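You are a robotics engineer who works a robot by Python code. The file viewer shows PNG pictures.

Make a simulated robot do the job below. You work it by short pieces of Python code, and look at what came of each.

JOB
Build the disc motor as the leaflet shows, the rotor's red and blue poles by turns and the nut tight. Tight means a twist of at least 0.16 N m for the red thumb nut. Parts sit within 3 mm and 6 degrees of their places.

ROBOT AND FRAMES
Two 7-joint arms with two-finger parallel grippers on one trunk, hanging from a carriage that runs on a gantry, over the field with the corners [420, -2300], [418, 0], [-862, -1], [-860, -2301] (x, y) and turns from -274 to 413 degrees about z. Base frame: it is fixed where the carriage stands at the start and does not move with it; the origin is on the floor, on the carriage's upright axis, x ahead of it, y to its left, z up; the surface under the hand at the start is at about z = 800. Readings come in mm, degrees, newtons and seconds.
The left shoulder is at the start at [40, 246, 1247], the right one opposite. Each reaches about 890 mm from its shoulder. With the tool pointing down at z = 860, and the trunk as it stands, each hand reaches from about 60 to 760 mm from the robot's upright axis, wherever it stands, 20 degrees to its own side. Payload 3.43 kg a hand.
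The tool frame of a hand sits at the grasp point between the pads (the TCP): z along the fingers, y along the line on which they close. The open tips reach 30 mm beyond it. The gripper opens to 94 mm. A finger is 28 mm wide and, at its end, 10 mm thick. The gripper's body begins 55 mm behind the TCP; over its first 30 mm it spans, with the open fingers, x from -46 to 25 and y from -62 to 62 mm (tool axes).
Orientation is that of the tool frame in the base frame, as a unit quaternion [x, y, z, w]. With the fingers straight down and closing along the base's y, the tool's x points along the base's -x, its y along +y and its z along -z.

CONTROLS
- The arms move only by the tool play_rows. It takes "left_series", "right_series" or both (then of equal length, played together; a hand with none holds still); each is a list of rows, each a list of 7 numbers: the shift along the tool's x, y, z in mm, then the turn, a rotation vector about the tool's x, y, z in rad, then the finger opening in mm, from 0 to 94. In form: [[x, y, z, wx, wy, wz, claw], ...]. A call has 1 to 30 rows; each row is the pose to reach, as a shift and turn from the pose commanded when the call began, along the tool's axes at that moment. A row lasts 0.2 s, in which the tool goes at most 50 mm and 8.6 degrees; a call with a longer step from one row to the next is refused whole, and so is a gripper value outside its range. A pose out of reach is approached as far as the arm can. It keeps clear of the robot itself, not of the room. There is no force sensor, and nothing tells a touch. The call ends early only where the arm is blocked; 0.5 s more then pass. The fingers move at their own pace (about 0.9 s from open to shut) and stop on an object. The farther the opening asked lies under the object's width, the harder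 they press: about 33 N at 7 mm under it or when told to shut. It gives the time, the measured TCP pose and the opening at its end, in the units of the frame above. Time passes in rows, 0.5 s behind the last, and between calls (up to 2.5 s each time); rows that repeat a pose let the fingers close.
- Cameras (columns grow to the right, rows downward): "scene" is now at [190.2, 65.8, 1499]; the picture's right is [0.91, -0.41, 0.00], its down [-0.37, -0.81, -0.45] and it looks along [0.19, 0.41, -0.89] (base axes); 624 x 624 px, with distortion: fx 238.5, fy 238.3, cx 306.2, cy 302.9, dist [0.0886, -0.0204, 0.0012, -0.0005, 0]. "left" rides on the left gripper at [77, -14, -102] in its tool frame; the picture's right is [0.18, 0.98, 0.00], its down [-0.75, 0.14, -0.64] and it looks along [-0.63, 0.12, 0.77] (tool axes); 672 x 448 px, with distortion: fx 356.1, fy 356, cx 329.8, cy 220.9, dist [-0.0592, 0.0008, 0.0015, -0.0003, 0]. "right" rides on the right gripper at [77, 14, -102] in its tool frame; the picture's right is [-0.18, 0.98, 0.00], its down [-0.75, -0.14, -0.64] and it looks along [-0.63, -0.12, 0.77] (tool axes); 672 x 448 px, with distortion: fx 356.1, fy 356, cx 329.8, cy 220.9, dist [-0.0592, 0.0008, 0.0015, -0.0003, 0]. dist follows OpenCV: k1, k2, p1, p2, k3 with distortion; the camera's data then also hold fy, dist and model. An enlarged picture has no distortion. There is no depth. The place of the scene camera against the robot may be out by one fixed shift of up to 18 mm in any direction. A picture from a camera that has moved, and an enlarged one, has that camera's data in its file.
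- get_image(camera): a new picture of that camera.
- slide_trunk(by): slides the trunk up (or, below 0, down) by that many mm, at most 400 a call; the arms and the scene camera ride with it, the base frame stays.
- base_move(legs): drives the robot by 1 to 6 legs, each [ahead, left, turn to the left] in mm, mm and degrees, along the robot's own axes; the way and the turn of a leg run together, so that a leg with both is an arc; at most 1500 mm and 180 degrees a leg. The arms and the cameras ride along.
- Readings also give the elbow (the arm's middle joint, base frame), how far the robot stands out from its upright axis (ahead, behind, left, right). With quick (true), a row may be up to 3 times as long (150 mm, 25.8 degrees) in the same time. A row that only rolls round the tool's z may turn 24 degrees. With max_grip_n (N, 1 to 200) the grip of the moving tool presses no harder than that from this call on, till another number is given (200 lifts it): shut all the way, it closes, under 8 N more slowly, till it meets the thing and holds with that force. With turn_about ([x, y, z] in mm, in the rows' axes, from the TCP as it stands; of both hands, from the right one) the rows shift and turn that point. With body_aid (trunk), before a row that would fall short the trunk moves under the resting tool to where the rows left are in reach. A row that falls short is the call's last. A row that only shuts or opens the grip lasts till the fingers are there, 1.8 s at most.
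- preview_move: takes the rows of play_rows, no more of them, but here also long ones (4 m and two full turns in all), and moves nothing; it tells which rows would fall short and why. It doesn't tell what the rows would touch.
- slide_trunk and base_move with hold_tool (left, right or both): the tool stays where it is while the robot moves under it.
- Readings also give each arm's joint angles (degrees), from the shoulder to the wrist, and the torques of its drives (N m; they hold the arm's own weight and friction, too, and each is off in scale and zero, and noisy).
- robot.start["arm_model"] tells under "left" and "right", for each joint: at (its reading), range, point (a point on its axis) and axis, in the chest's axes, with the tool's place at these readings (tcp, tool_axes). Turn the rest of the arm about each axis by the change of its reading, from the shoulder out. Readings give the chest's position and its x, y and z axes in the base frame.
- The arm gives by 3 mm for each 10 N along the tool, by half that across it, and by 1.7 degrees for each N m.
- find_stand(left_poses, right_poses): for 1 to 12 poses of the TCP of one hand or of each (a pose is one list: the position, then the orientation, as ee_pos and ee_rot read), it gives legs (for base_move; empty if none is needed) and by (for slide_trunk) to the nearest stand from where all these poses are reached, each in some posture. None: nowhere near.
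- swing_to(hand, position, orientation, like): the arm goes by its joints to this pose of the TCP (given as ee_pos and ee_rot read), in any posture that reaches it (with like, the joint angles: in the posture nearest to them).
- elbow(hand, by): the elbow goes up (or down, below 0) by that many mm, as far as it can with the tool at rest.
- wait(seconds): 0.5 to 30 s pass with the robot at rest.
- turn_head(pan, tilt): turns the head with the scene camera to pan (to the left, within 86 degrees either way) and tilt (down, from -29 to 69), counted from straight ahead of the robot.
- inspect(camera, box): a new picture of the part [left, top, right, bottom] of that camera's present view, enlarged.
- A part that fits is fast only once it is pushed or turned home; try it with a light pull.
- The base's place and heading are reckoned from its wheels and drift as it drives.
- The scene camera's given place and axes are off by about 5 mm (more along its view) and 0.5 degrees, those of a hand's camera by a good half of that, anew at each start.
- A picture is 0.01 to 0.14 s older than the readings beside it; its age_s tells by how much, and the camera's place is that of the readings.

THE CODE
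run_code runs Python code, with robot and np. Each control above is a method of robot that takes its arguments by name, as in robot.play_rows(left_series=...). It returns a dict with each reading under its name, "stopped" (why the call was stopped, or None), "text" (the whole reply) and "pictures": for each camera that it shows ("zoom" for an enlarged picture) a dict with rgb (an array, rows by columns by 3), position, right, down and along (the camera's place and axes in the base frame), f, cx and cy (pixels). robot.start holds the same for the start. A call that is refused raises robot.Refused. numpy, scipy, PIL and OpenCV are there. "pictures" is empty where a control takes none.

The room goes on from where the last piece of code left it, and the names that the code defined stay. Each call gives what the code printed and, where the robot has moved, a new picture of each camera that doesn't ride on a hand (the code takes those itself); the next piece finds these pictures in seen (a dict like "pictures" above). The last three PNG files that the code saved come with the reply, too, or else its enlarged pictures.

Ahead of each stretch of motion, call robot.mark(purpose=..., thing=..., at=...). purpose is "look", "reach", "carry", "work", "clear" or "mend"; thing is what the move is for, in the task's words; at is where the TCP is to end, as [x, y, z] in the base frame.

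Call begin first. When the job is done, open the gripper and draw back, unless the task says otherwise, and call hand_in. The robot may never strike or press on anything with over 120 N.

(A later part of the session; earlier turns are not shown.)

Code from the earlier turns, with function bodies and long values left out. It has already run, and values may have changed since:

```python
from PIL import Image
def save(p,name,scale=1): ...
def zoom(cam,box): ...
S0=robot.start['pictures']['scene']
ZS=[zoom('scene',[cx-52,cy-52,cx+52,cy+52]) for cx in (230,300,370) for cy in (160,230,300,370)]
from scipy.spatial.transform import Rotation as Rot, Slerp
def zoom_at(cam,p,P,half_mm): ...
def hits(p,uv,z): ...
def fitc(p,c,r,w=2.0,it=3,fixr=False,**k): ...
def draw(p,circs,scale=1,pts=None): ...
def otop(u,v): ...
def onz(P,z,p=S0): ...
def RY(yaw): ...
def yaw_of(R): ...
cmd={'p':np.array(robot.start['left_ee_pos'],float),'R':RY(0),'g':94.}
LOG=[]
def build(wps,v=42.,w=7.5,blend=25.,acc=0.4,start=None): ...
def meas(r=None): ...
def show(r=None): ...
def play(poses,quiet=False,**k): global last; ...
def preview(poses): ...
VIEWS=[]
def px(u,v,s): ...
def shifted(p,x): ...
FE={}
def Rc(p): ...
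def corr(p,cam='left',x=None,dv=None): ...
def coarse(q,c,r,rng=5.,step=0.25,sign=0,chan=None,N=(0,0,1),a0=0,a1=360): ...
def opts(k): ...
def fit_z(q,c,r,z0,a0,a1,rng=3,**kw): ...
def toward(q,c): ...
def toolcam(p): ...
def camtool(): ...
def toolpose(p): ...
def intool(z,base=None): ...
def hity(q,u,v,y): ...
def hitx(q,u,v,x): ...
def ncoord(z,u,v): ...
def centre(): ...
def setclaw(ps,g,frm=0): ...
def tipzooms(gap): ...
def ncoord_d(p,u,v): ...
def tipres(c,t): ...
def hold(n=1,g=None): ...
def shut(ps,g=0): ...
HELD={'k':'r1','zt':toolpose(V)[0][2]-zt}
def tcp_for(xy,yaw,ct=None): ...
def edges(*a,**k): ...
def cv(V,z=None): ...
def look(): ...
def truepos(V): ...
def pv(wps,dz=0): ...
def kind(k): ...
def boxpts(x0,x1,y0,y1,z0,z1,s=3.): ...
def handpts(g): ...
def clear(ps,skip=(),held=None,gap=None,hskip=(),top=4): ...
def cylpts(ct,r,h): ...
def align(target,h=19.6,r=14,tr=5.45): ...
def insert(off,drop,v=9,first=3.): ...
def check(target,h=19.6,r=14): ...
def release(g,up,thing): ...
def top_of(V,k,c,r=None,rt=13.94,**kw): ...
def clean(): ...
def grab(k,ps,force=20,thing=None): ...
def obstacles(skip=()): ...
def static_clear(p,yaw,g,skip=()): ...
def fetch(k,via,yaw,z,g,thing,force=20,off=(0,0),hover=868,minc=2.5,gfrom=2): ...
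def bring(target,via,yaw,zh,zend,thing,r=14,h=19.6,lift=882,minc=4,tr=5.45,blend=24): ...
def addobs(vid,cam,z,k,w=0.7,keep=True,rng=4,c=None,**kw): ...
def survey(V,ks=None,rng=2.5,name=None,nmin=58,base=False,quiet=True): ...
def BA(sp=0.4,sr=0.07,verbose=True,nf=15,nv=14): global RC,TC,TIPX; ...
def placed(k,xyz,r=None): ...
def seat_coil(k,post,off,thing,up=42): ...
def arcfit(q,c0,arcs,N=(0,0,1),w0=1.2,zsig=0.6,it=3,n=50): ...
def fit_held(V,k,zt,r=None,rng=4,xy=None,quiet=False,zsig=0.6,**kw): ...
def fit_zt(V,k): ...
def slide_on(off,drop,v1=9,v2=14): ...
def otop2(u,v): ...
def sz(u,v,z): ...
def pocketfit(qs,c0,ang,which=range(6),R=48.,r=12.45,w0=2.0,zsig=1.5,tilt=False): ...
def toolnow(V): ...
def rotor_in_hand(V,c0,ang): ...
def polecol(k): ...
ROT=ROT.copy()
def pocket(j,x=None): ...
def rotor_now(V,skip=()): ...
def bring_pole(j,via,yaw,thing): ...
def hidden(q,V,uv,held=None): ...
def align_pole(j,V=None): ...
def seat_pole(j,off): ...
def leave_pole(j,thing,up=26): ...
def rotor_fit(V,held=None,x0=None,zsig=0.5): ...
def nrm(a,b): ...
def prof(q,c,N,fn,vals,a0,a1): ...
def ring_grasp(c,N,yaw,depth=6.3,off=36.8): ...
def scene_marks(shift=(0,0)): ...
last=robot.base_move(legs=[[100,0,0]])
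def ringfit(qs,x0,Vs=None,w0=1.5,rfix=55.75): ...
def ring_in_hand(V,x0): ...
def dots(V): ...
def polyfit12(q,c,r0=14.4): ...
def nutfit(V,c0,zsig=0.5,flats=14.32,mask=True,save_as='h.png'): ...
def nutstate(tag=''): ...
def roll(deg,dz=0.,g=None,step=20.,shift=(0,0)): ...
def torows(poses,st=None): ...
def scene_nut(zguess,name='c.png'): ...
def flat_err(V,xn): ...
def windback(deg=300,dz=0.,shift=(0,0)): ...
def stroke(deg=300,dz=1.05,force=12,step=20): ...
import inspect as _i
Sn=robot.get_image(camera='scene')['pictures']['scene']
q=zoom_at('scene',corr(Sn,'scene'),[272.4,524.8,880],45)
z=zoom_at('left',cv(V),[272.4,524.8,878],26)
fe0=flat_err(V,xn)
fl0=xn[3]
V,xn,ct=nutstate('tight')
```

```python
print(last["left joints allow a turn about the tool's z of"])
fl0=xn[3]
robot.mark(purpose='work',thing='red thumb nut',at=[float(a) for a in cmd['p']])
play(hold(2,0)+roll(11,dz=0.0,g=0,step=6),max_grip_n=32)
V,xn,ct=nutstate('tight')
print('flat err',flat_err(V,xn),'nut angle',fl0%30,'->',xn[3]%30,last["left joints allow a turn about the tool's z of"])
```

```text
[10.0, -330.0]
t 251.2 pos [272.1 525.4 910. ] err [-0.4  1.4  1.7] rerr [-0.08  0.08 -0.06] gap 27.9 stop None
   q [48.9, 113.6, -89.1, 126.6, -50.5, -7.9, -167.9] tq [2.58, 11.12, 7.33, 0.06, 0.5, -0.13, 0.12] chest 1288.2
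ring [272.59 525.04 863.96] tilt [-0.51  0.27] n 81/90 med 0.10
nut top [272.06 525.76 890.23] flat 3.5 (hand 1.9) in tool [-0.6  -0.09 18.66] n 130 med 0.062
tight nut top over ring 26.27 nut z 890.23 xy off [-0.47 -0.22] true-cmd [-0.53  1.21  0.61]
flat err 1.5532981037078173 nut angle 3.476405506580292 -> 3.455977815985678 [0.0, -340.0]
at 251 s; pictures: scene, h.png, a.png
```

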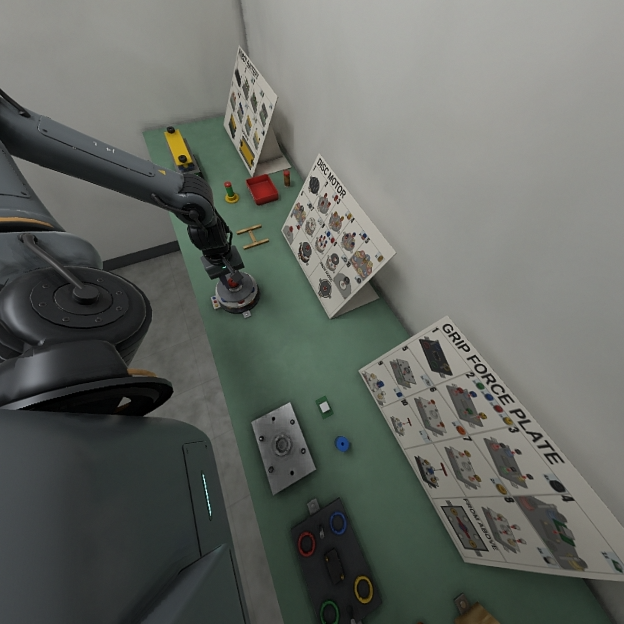

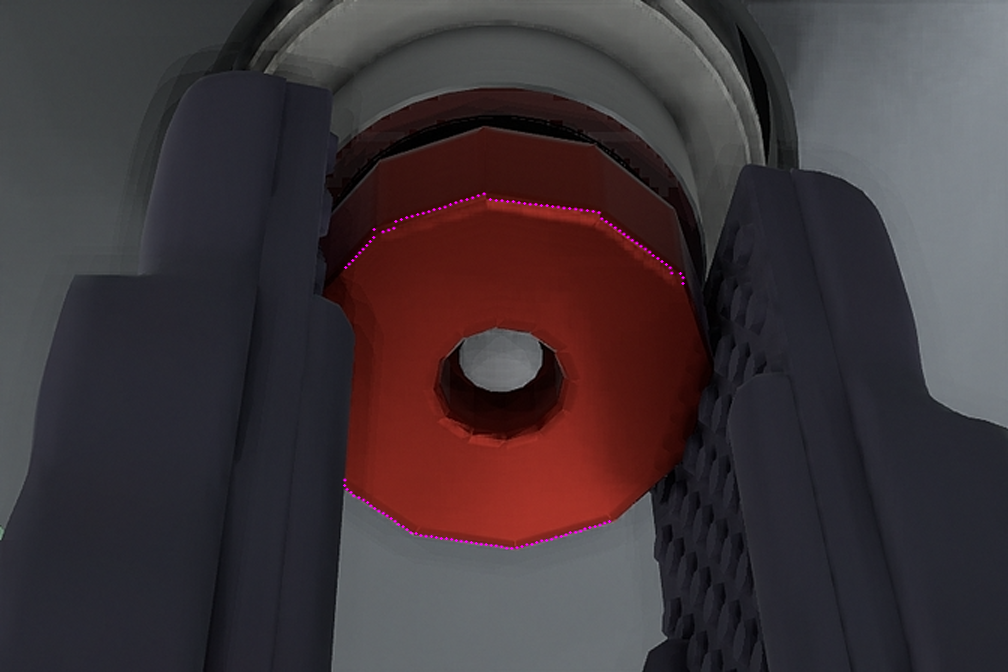

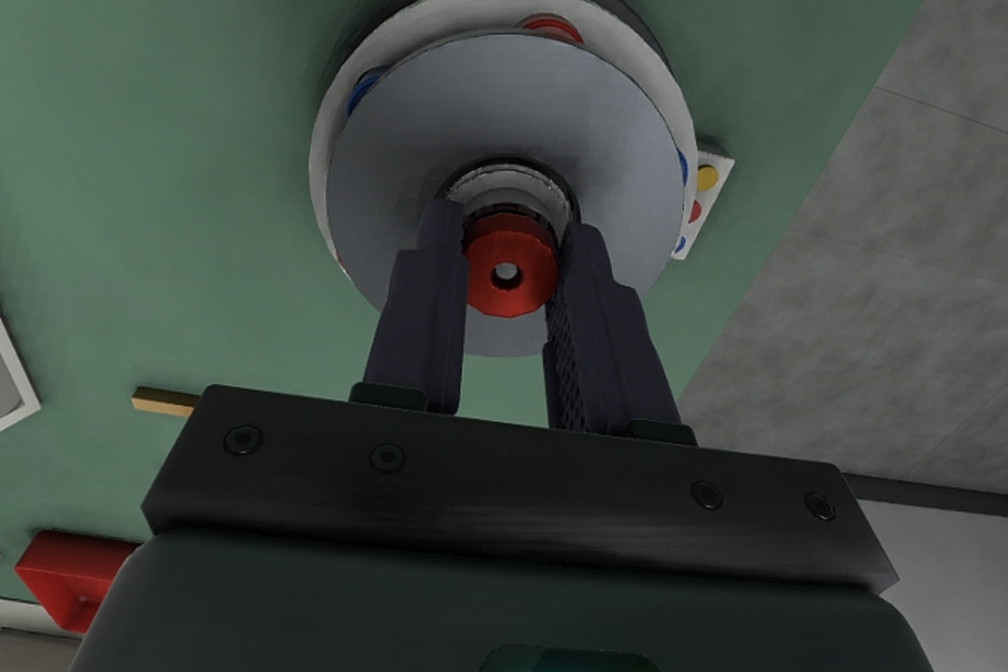

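```python
fl0=xn[3];fe=flat_err(V,xn)
windback(90+fe,dz=-1.5)
t0=last['left_joint torques'][6]
robot.mark(purpose='work',thing='red thumb nut',at=[float(a) for a in cmd['p']])
play(hold(3,0)+roll(9,dz=0.0,g=0,step=4.5),max_grip_n=32)
V,xn,ct=nutstate('tight')
print('flat err',flat_err(V,xn),'nut angle',fl0%30,'->',xn[3]%30)
```

```text
t 253.4 pos [271.9 524.2 910.1] err [-0.6  0.2  0.3] rerr [-0.11 -0.12 -0.  ] gap 37.8 stop None
   q [56.8, 114.1, -93.9, 126.6, -54.0, -8.7, -77.2] tq [1.03, 9.37, 6.37, 1.12, 0.05, -0.2, -0.09] chest 1288.1
t 255.7 pos [271.9 524.5 910.1] err [-0.6  0.5  0.3] rerr [ 0.   -0.    0.75] gap 26.7 stop None
   q [55.7, 113.9, -93.1, 126.7, -53.7, -8.8, -85.3] tq [1.45, 7.97, 6.78, 2.3, 0.31, 0.06, -0.29] chest 1288.1
ring [271.9  523.89 862.79] tilt [ 0.15 -0.18] n 92/102 med 0.09
nut top [270.96 524.62 888.05] flat 1.4 (hand 25.2) in tool [-8.600e-01 -1.000e-02  2.184e+01] n 118 med 0.049
tight nut top over ring 25.25 nut z 888.05 xy off [-0.89 -0.21] true-cmd [-0.75  0.5   0.1 ]
flat err 6.195357607840094 nut angle 3.455977815985678 -> 1.3530152843838603
at 256 s; pictures: scene, h.png, a.png
```

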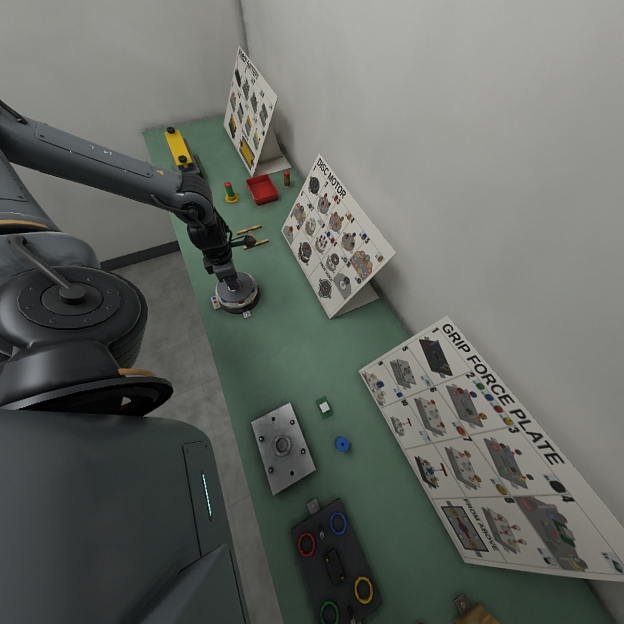

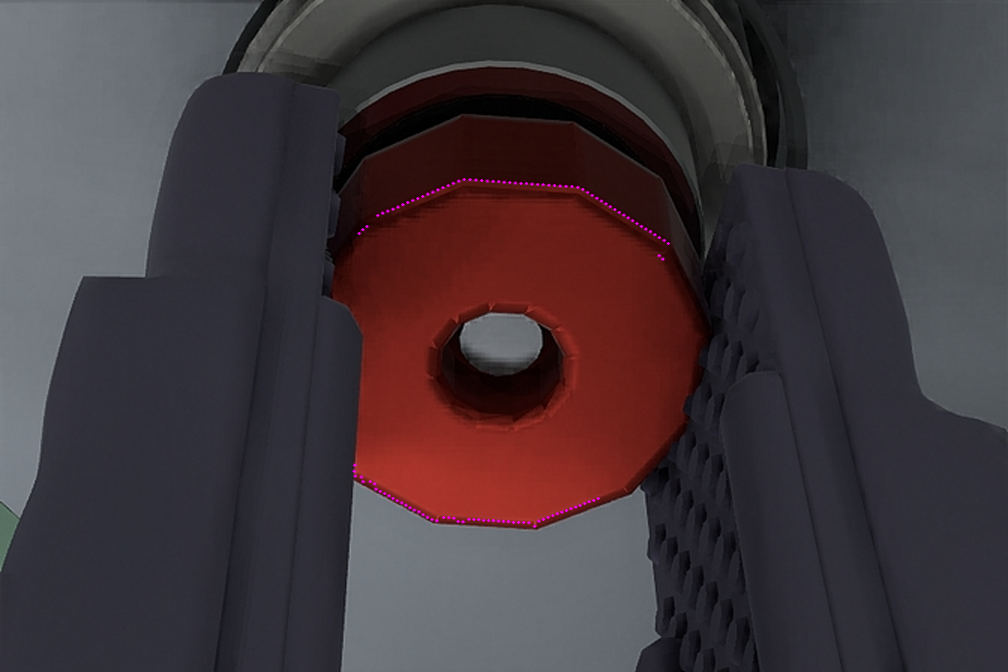

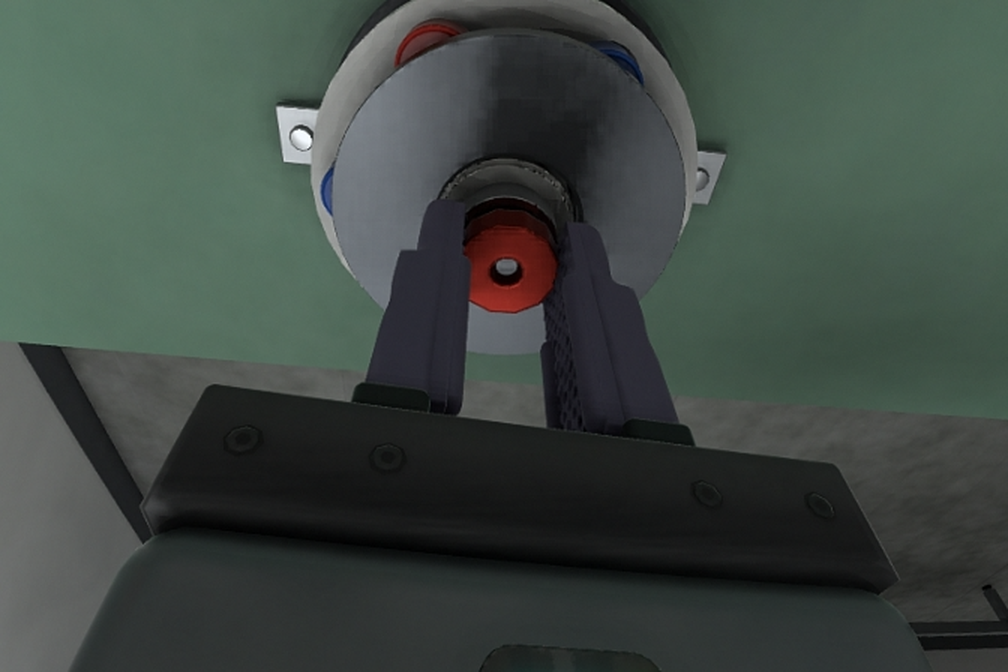

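```python
V=release(60,130,'red thumb nut')
save(V,'a.png',1.5)
z=zoom_at('left',cv(V),[272.4,524.8,860],95);save(z,'b.png',1.5)
zb=scene_nut(890,'h.png')
Sn=robot.get_image(camera='scene')['pictures']['scene']
q=zoom_at('scene',corr(Sn,'scene'),[272.4,524.8,845],115);save(q,'c.png',1.5)
```

```text
t 258.3 pos [ 271.9  524.2 1039.9] err [-0.6  0.2  0.1] rerr [ 0.11 -0.12 -0.05] gap 60.0 stop None
   q [56.0, 126.2, -69.5, 135.3, -70.6, 7.9, -81.5] tq [-0.28, 8.95, 7.02, -1.43, -0.01, -0.12, -0.02] chest 1288.2
nut lower edge z 881.00 (n 60), ring ref -0.26 -> 880.63
at 258 s; pictures: scene, b.png, h.png, c.png
```

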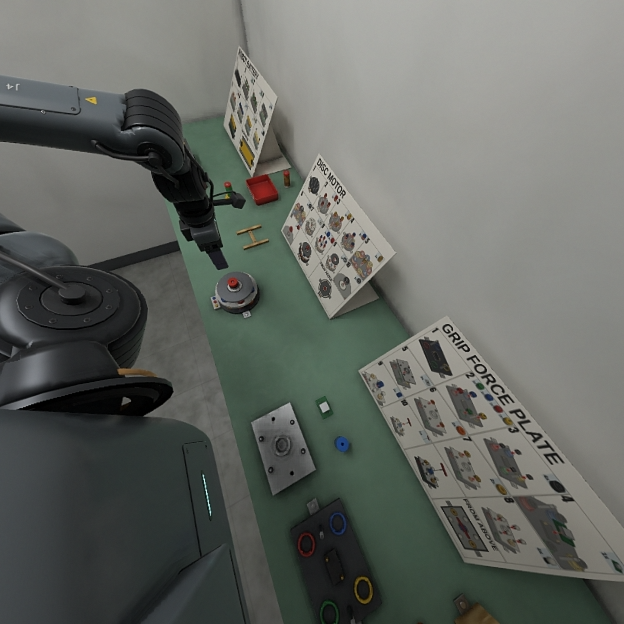

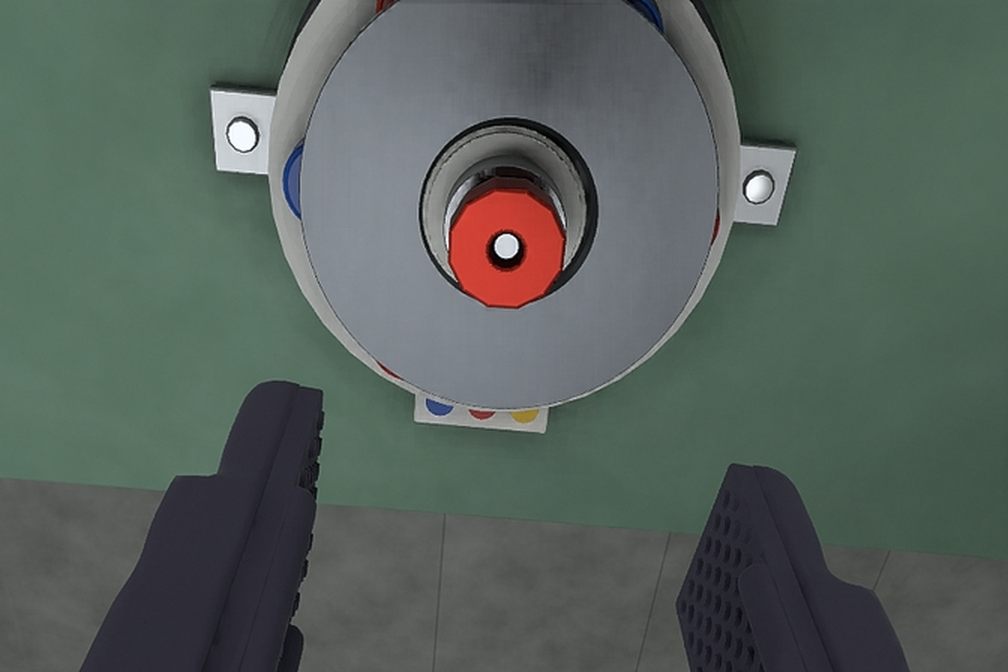

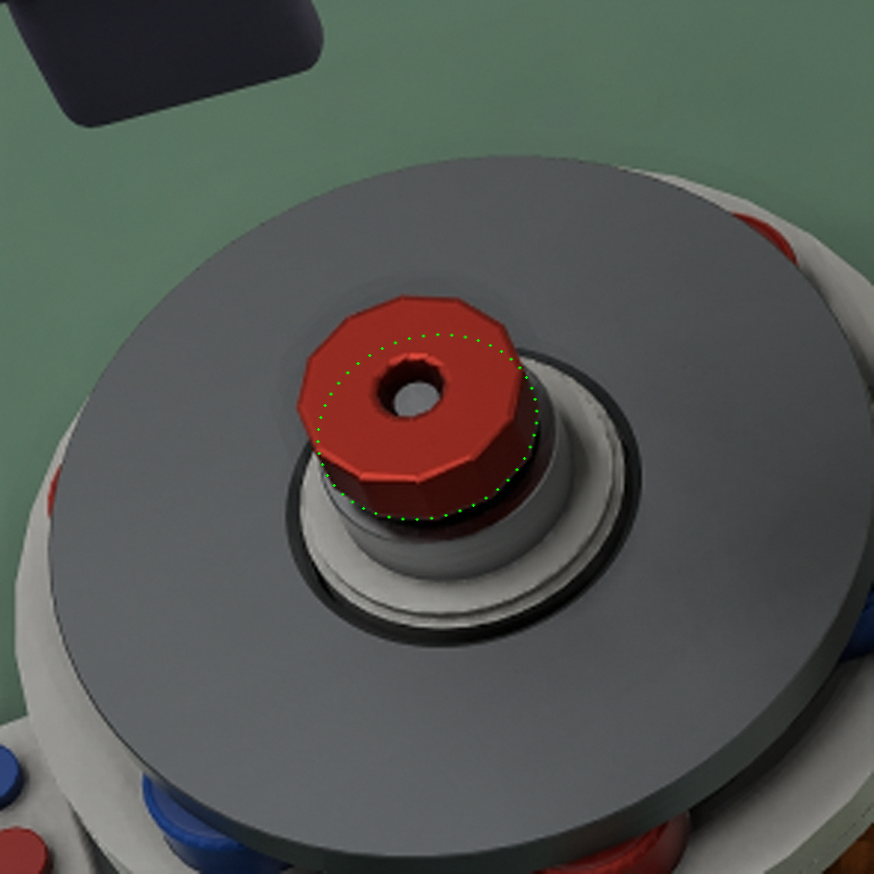

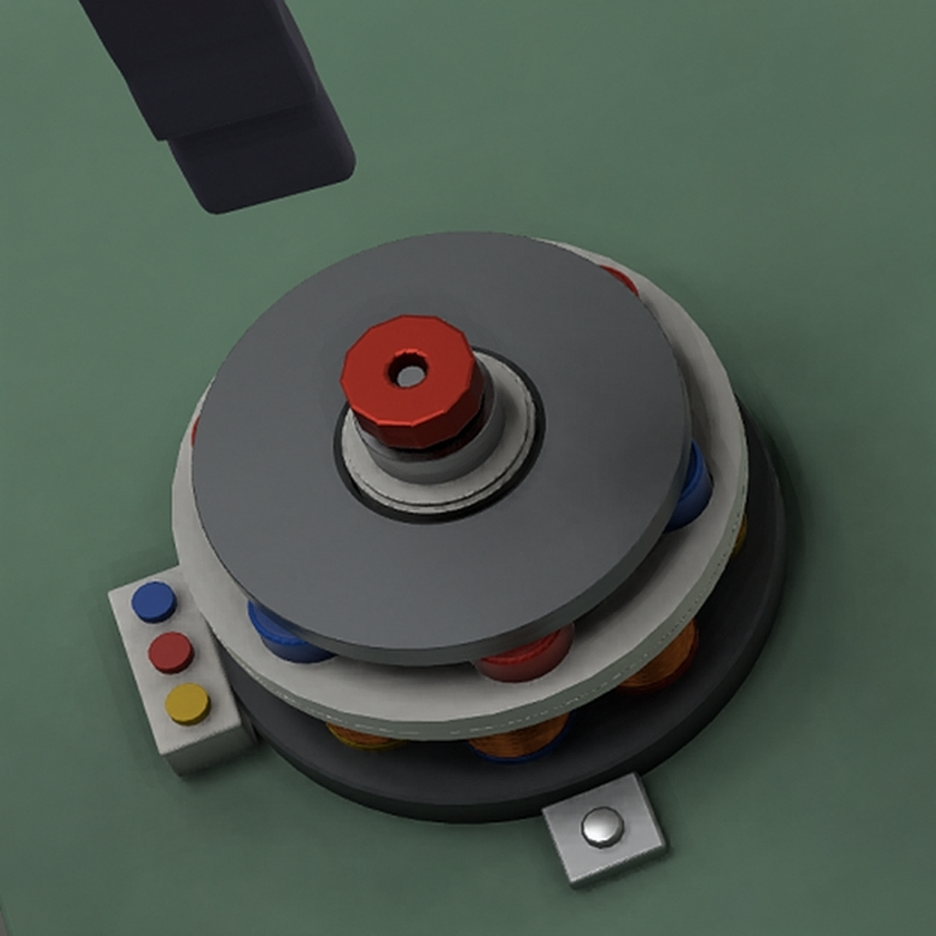

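```python
print(FE);print(HELD)
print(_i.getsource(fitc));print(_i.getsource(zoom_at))
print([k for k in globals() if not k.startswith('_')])
q=corr(zoom_at('scene',corr(Sn,'scene'),[272.4,524.8,878],26),'scene');save(q,'a.png',1.6)
z=cv(V,zoom_at('left',cv(V),[272.4,524.8,878],34));save(z,'b.png',1.6)
```

```text
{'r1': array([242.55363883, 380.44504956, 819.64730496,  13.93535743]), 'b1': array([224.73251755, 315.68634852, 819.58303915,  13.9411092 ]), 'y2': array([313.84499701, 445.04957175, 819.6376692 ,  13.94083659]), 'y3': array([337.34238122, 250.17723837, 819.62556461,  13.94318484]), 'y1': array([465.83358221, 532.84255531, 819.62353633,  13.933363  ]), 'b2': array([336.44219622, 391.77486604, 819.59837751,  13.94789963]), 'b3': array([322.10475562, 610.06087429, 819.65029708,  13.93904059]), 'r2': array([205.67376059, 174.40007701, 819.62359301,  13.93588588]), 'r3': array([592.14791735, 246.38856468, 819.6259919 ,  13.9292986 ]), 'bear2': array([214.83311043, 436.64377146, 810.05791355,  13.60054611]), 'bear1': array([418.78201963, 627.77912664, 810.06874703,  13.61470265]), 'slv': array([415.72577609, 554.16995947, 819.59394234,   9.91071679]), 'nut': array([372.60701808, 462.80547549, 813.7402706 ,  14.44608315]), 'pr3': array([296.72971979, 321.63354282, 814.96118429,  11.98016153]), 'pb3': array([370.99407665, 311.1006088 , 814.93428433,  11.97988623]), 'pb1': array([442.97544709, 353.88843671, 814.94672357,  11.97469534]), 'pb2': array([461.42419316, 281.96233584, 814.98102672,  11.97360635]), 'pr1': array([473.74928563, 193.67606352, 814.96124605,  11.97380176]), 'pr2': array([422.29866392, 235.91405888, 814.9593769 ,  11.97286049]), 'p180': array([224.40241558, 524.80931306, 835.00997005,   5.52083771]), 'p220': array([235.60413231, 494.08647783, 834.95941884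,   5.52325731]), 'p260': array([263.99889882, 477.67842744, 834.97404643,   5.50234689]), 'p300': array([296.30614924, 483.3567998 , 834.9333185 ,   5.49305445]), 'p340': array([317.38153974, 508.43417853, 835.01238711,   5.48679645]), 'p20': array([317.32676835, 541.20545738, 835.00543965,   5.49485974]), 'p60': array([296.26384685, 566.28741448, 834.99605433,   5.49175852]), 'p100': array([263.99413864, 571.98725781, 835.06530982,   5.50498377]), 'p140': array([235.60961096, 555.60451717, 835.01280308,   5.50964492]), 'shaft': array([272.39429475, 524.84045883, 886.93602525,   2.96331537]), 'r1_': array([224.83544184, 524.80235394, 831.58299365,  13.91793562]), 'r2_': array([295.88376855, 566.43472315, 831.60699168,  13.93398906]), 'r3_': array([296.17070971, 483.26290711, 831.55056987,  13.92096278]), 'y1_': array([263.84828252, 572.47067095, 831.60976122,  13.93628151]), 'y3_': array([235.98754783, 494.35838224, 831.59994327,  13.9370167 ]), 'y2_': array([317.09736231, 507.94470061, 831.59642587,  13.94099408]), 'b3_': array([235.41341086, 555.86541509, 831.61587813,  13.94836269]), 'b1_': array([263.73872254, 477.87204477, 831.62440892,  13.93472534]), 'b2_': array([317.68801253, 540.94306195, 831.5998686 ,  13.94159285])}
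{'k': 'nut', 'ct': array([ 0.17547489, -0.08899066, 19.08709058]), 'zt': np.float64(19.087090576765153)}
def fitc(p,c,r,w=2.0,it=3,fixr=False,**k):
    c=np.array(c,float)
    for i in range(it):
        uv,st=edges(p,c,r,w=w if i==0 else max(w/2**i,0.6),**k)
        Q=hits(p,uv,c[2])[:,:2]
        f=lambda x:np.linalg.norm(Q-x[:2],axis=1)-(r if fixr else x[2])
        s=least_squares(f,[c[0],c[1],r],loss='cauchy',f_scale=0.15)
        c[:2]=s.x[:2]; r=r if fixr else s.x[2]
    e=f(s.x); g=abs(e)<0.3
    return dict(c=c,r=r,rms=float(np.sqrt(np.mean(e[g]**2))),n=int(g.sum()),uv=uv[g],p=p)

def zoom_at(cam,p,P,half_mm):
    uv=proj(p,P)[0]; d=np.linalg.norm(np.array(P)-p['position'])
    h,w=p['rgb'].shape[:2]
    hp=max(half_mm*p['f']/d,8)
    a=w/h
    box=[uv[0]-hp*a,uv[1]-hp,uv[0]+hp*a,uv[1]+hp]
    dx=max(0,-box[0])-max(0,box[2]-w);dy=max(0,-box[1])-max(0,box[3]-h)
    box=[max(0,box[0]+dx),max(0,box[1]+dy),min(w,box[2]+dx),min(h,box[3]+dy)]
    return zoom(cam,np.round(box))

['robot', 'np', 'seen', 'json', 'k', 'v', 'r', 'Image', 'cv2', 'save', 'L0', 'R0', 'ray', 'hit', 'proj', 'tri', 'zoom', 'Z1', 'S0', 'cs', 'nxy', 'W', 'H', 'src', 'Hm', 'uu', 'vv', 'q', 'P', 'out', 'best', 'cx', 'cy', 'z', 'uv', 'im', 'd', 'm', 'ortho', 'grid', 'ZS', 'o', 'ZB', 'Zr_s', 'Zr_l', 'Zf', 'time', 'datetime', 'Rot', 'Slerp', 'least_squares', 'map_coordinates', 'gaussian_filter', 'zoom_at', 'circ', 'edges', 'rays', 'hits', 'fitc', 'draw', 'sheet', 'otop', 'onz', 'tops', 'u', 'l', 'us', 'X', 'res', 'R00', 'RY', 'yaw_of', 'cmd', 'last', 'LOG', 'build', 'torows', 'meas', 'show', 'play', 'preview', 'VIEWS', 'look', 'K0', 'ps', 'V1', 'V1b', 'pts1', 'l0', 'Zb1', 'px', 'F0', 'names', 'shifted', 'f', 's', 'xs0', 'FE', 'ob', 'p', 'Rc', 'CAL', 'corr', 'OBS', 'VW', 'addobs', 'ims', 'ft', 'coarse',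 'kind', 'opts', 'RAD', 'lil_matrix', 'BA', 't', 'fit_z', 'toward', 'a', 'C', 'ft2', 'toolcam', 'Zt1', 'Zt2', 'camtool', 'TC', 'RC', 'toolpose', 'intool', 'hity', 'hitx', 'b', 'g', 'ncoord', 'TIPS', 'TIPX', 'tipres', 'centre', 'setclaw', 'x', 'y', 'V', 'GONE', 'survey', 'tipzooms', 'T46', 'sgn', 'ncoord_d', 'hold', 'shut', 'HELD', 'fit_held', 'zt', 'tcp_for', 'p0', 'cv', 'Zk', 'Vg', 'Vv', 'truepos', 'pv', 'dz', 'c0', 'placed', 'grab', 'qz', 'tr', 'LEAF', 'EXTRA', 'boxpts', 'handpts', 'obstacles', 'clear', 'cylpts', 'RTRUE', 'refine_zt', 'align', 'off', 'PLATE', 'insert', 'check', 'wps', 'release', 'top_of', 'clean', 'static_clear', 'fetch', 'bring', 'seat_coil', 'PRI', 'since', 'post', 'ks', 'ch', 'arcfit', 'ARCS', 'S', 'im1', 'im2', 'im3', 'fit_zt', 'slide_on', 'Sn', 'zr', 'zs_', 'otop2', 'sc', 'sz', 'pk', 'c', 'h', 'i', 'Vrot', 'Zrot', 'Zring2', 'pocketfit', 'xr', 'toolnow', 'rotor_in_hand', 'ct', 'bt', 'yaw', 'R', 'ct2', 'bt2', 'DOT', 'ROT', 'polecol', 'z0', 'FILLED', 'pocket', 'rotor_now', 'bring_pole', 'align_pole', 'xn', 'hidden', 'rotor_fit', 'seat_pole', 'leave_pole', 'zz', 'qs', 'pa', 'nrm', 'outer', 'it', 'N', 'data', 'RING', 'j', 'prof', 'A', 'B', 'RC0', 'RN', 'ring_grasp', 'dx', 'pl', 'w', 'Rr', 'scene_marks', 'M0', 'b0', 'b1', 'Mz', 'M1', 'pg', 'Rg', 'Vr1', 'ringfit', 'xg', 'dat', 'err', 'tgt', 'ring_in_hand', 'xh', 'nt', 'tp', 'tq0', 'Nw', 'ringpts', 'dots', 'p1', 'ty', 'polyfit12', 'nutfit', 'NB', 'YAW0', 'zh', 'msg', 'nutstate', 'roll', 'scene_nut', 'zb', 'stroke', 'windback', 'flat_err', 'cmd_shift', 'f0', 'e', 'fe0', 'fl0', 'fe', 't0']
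at 258 s; pictures: a.png, b.png
```

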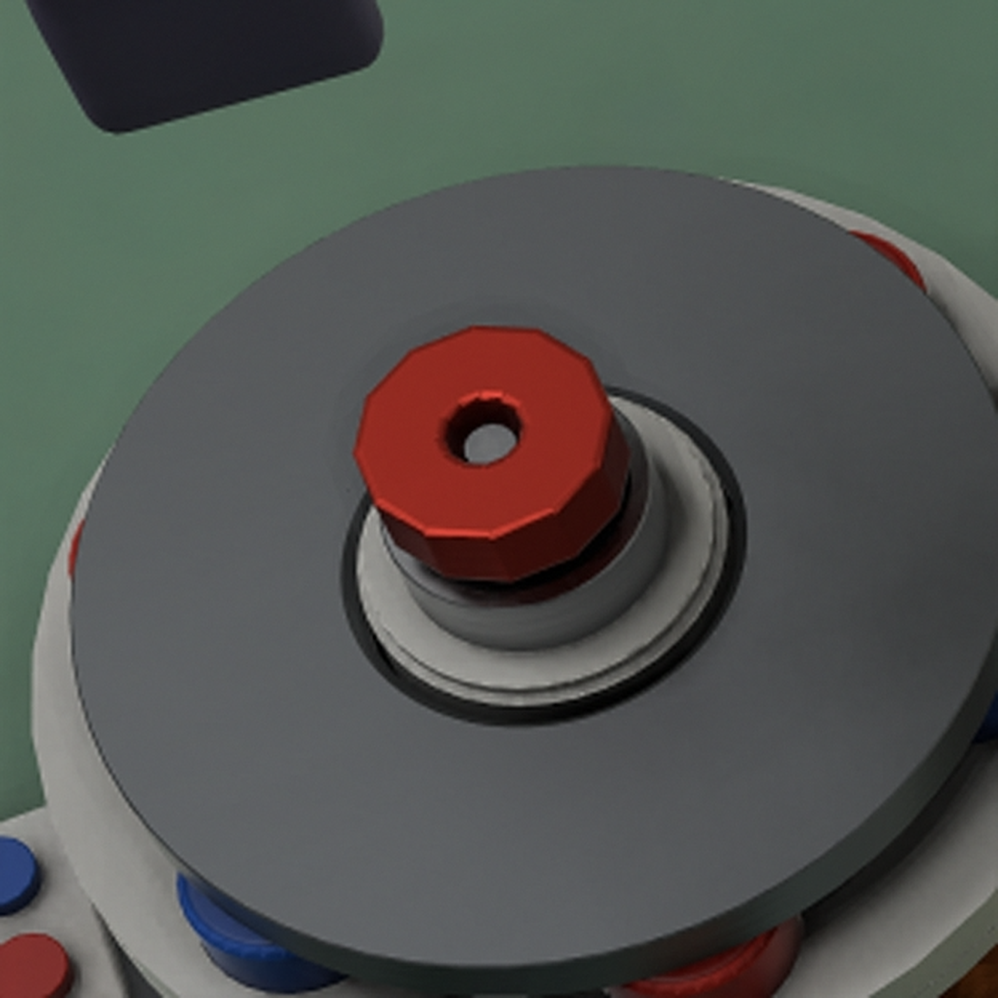

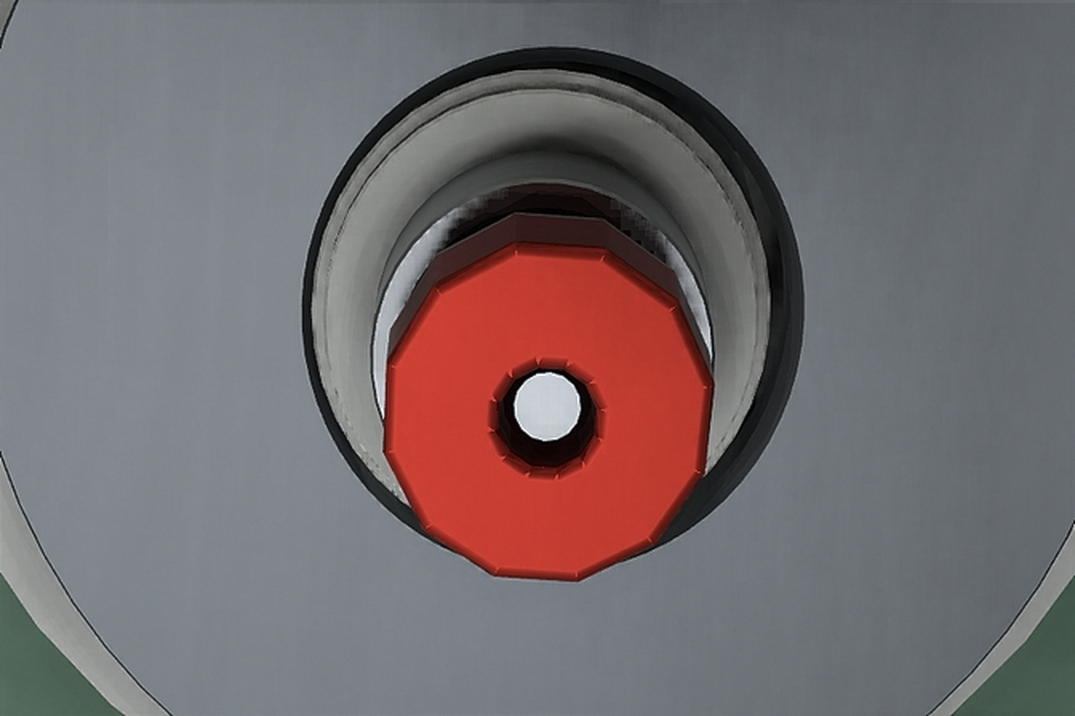

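```python
S=FE['shaft'][:2]
qS=corr(zoom_at('scene',corr(Sn,'scene'),[272.4,524.8,878],45),'scene')
# bearing's outer top rim in the hand view and the scene view
for zz in (874.6,875.6,876.6):
    a=toward(z,S);f1=fitc(z,[*S,zz],15.9,w=1.2,a0=a-95,a1=a+95)
    a=toward(qS,S);f2=fitc(qS,[*S,zz],15.9,w=1.0,a0=a-85,a1=a+85)
    print(zz,'hand',f1['c'].round(2),round(f1['r'],2),f1['n'],'scene',f2['c'].round(2),round(f2['r'],2),f2['n'])
a=toward(z,S);rg=fitc(z,[272.45,523.9,863.9],23.95,w=1.5,a0=a-80,a1=a+80,fixr=True);print('ring hand',rg['c'].round(2))
Image.fromarray(draw(qS,[([*S,875.6],15.9),([*S,890.4],14.5),([*S,886.9],2.96)],1.6,f2['uv'])).save('a.png')
for W in VIEWS[-26:]:
    print(W['vid'],W['tcp'],W['gap'],round(yaw_of(W['Rt']),1))
```

```text
874.6 hand [271.52 524.58 874.6 ] 15.72 82 scene [272.44 526.46 874.6 ] 15.95 72
875.6 hand [271.83 524.62 875.6 ] 15.66 82 scene [272.49 525.76 875.6 ] 15.92 72
876.6 hand [272.13 524.66 876.6 ] 15.6 82 scene [272.72 524.82 876.6 ] 15.63 76
ring hand [272.15 523.57 863.9 ]
81 [260.3 490.1 926.2] 35.9 -15.1
82 [262.5 489.5 895.9] 35.9 -14.9
83 [263.2 490.3 896.3] 40.6 -15.2
84 [261.7 488.  929.4] 41.2 -15.1
85 [213.3 437.5 831.9] 30.8 31.8
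86 [269.3 525.6 924.9] 31.0 31.8
87 [272.1 525.1 897.4] 31.0 31.8
88 [271.  524.8 926.6] 39.9 31.8
89 [372.5 462.3 858.7] 39.9 37.7
90 [373.9 463.3 833.2] 29.7 37.7
91 [272.6 525.9 925.1] 29.7 57.9
92 [272.3 525.3 916.8] 29.7 57.9
93 [271.4 525.7 915.8] 29.7 57.9
94 [272.4 525.2 913.4] 29.7 117.7
95 [272.8 525.  912.9] 38.5 57.8
96 [272.4 524.7 910.9] 27.4 117.6
97 [273.2 525.5 912. ] 38.2 66.2
98 [272.7 524.6 909.7] 28.2 117.6
99 [272.3 524.6 910.1] 37.7 58.0
100 [271.4 526.4 909.7] 29.3 117.6
101 [271.9 525.9 909.6] 38.5 57.9
102 [272.4 525.2 909.9] 28.5 118.2
103 [272.2 525.4 909.9] 29.4 102.9
104 [272.1 525.4 910. ] 27.9 91.9
105 [271.9 524.5 910.1] 26.7 175.3
106 [ 271.9  524.2 1039.9] 60.0 174.5
at 258 s; pictures: a.png
```

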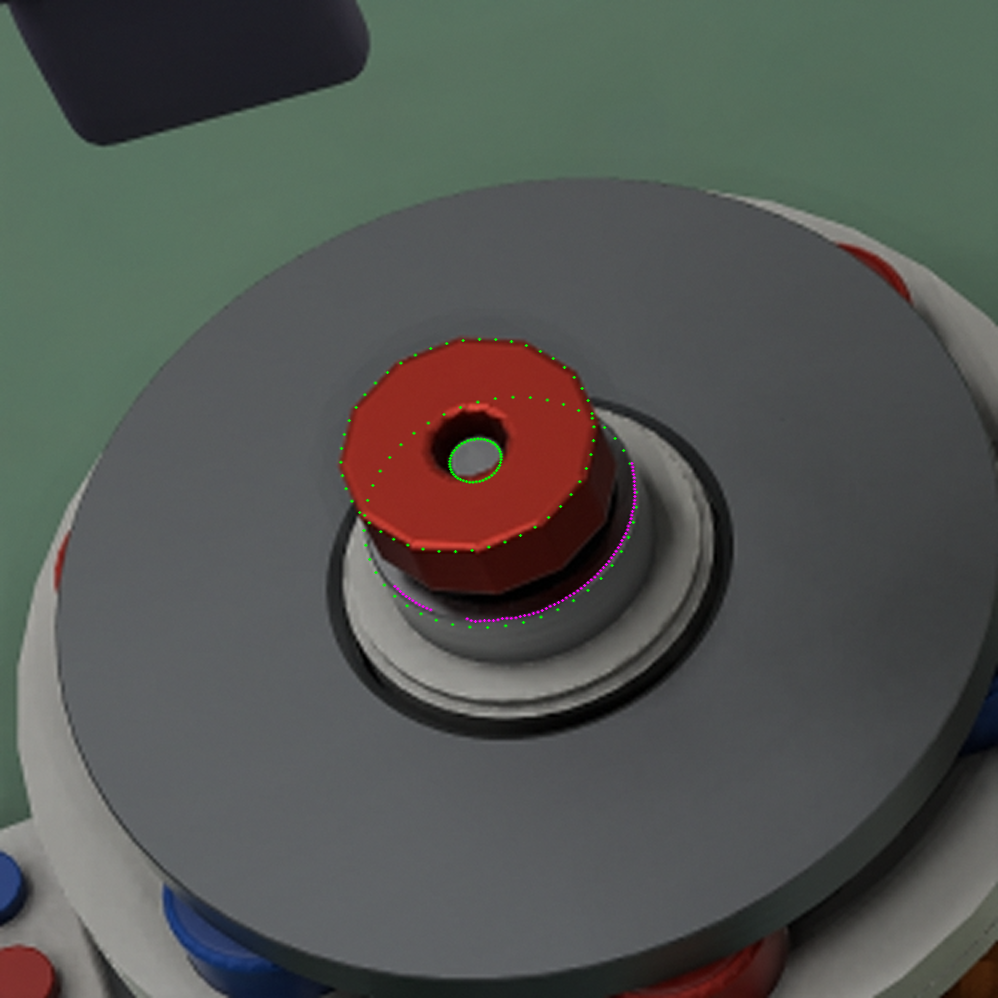

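```python
qS=corr(zoom_at('scene',corr(Sn,'scene'),[272.4,524.8,845],100),'scene')
print(ROT if not hasattr(ROT,'keys') else {k:v for k,v in ROT.items()})
cs_=[]
for ang in range(30,360,60):
    try: c_=pocket(ang)
    except Exception as e: print(e);break
    print(ang,c_);cs_.append(([c_[0],c_[1],858.0],11.98))
Image.fromarray(draw(qS,cs_,1.6)).save('a.png')
w_=zoom('scene',[150,110,420,380]);save(w_,'b.png',1.6)
Image.fromarray(ZS['rgb'] if isinstance(ZS,dict) else S0['rgb']).save('c.png')
Image.fromarray(robot.start['pictures']['scene']['rgb']).resize((936,936)).save('c.png')
```

```text
[2.72582261e+02 5.25204852e+02 8.45300000e+02 2.95000000e+01
 1.24160161e+01 5.65372391e-02 2.95927087e-01]
30 [314.35933438 548.8411831  845.3       ]
90 [314.35933438 548.8411831  845.3       ]
150 [314.35933438 548.8411831  845.3       ]
210 [314.35933438 548.8411831  845.3       ]
270 [314.35933438 548.8411831  845.3       ]
330 [314.35933438 548.8411831  845.3       ]
at 258 s; pictures: a.png, b.png, c.png
```

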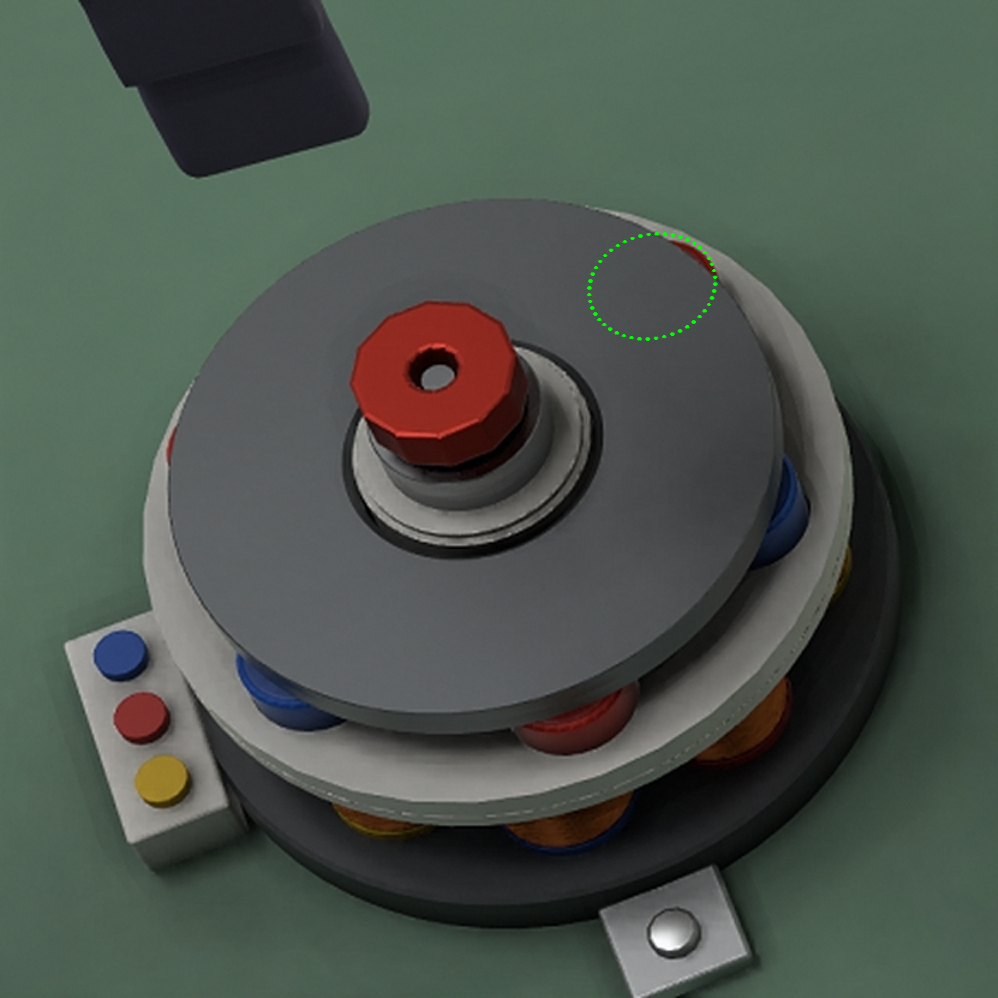

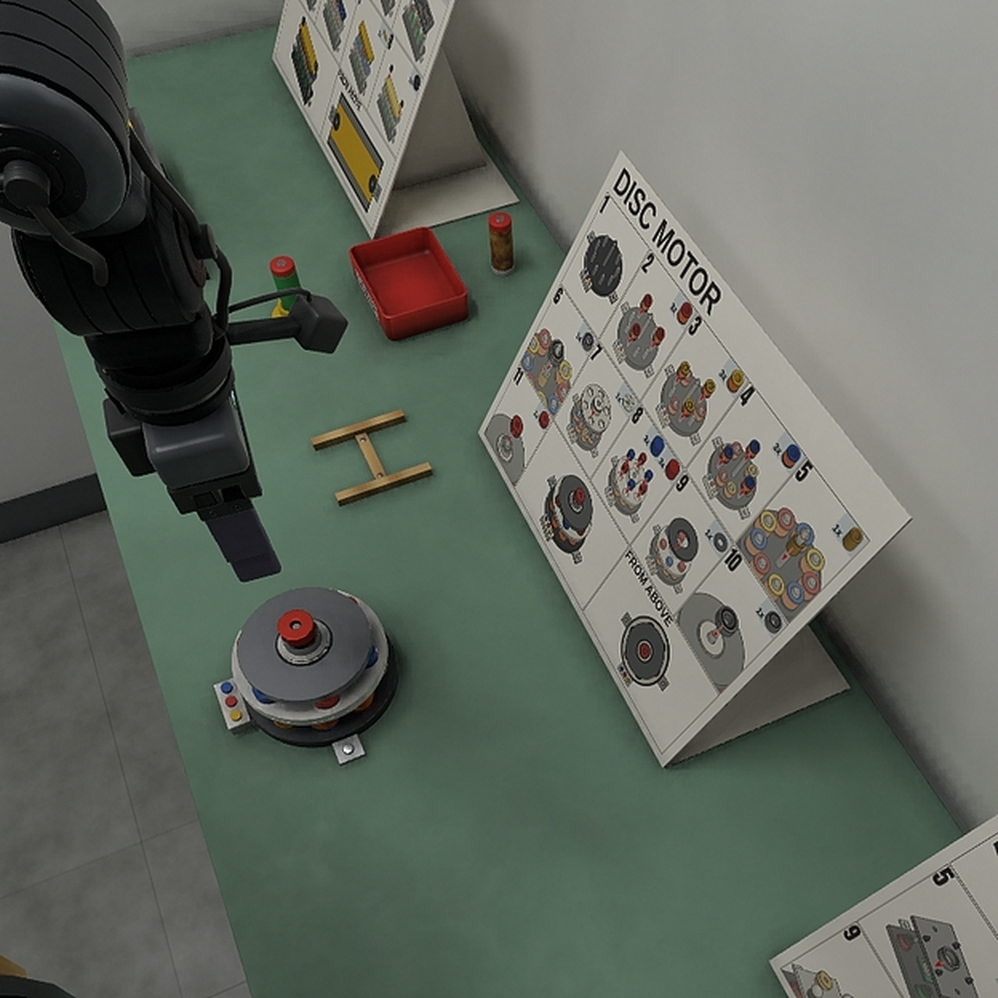

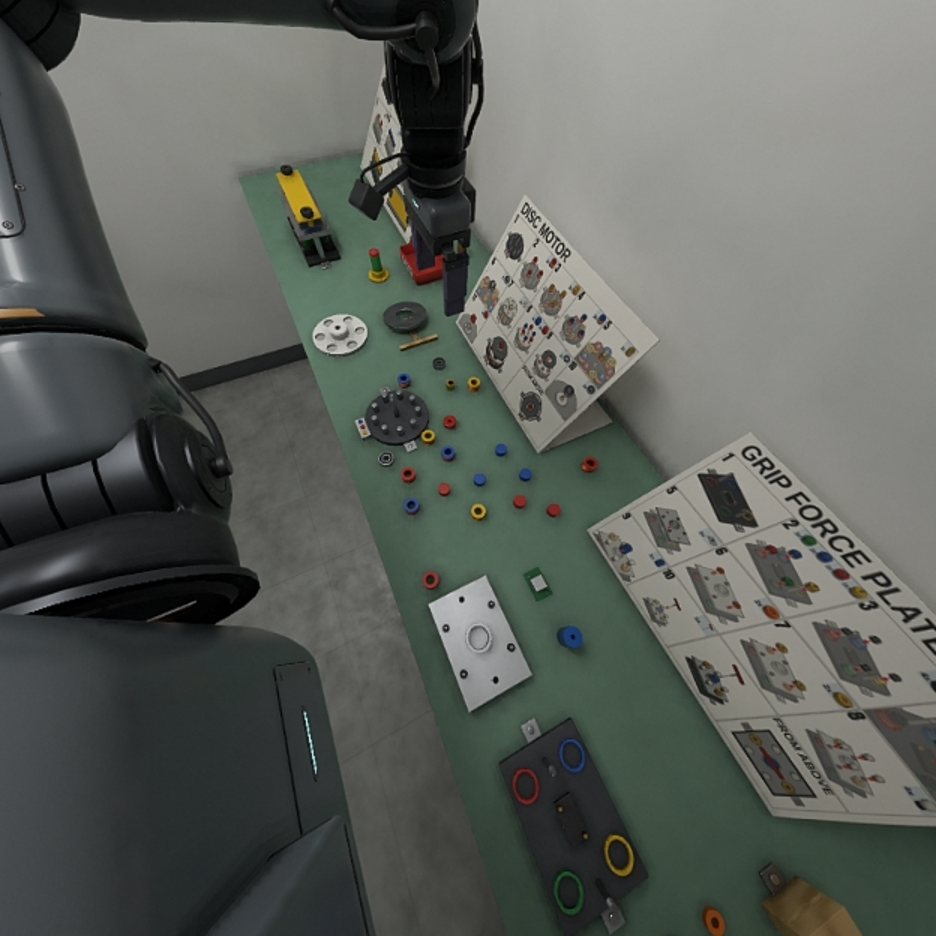

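Request:
hand_in()

```text
Handed in.
```

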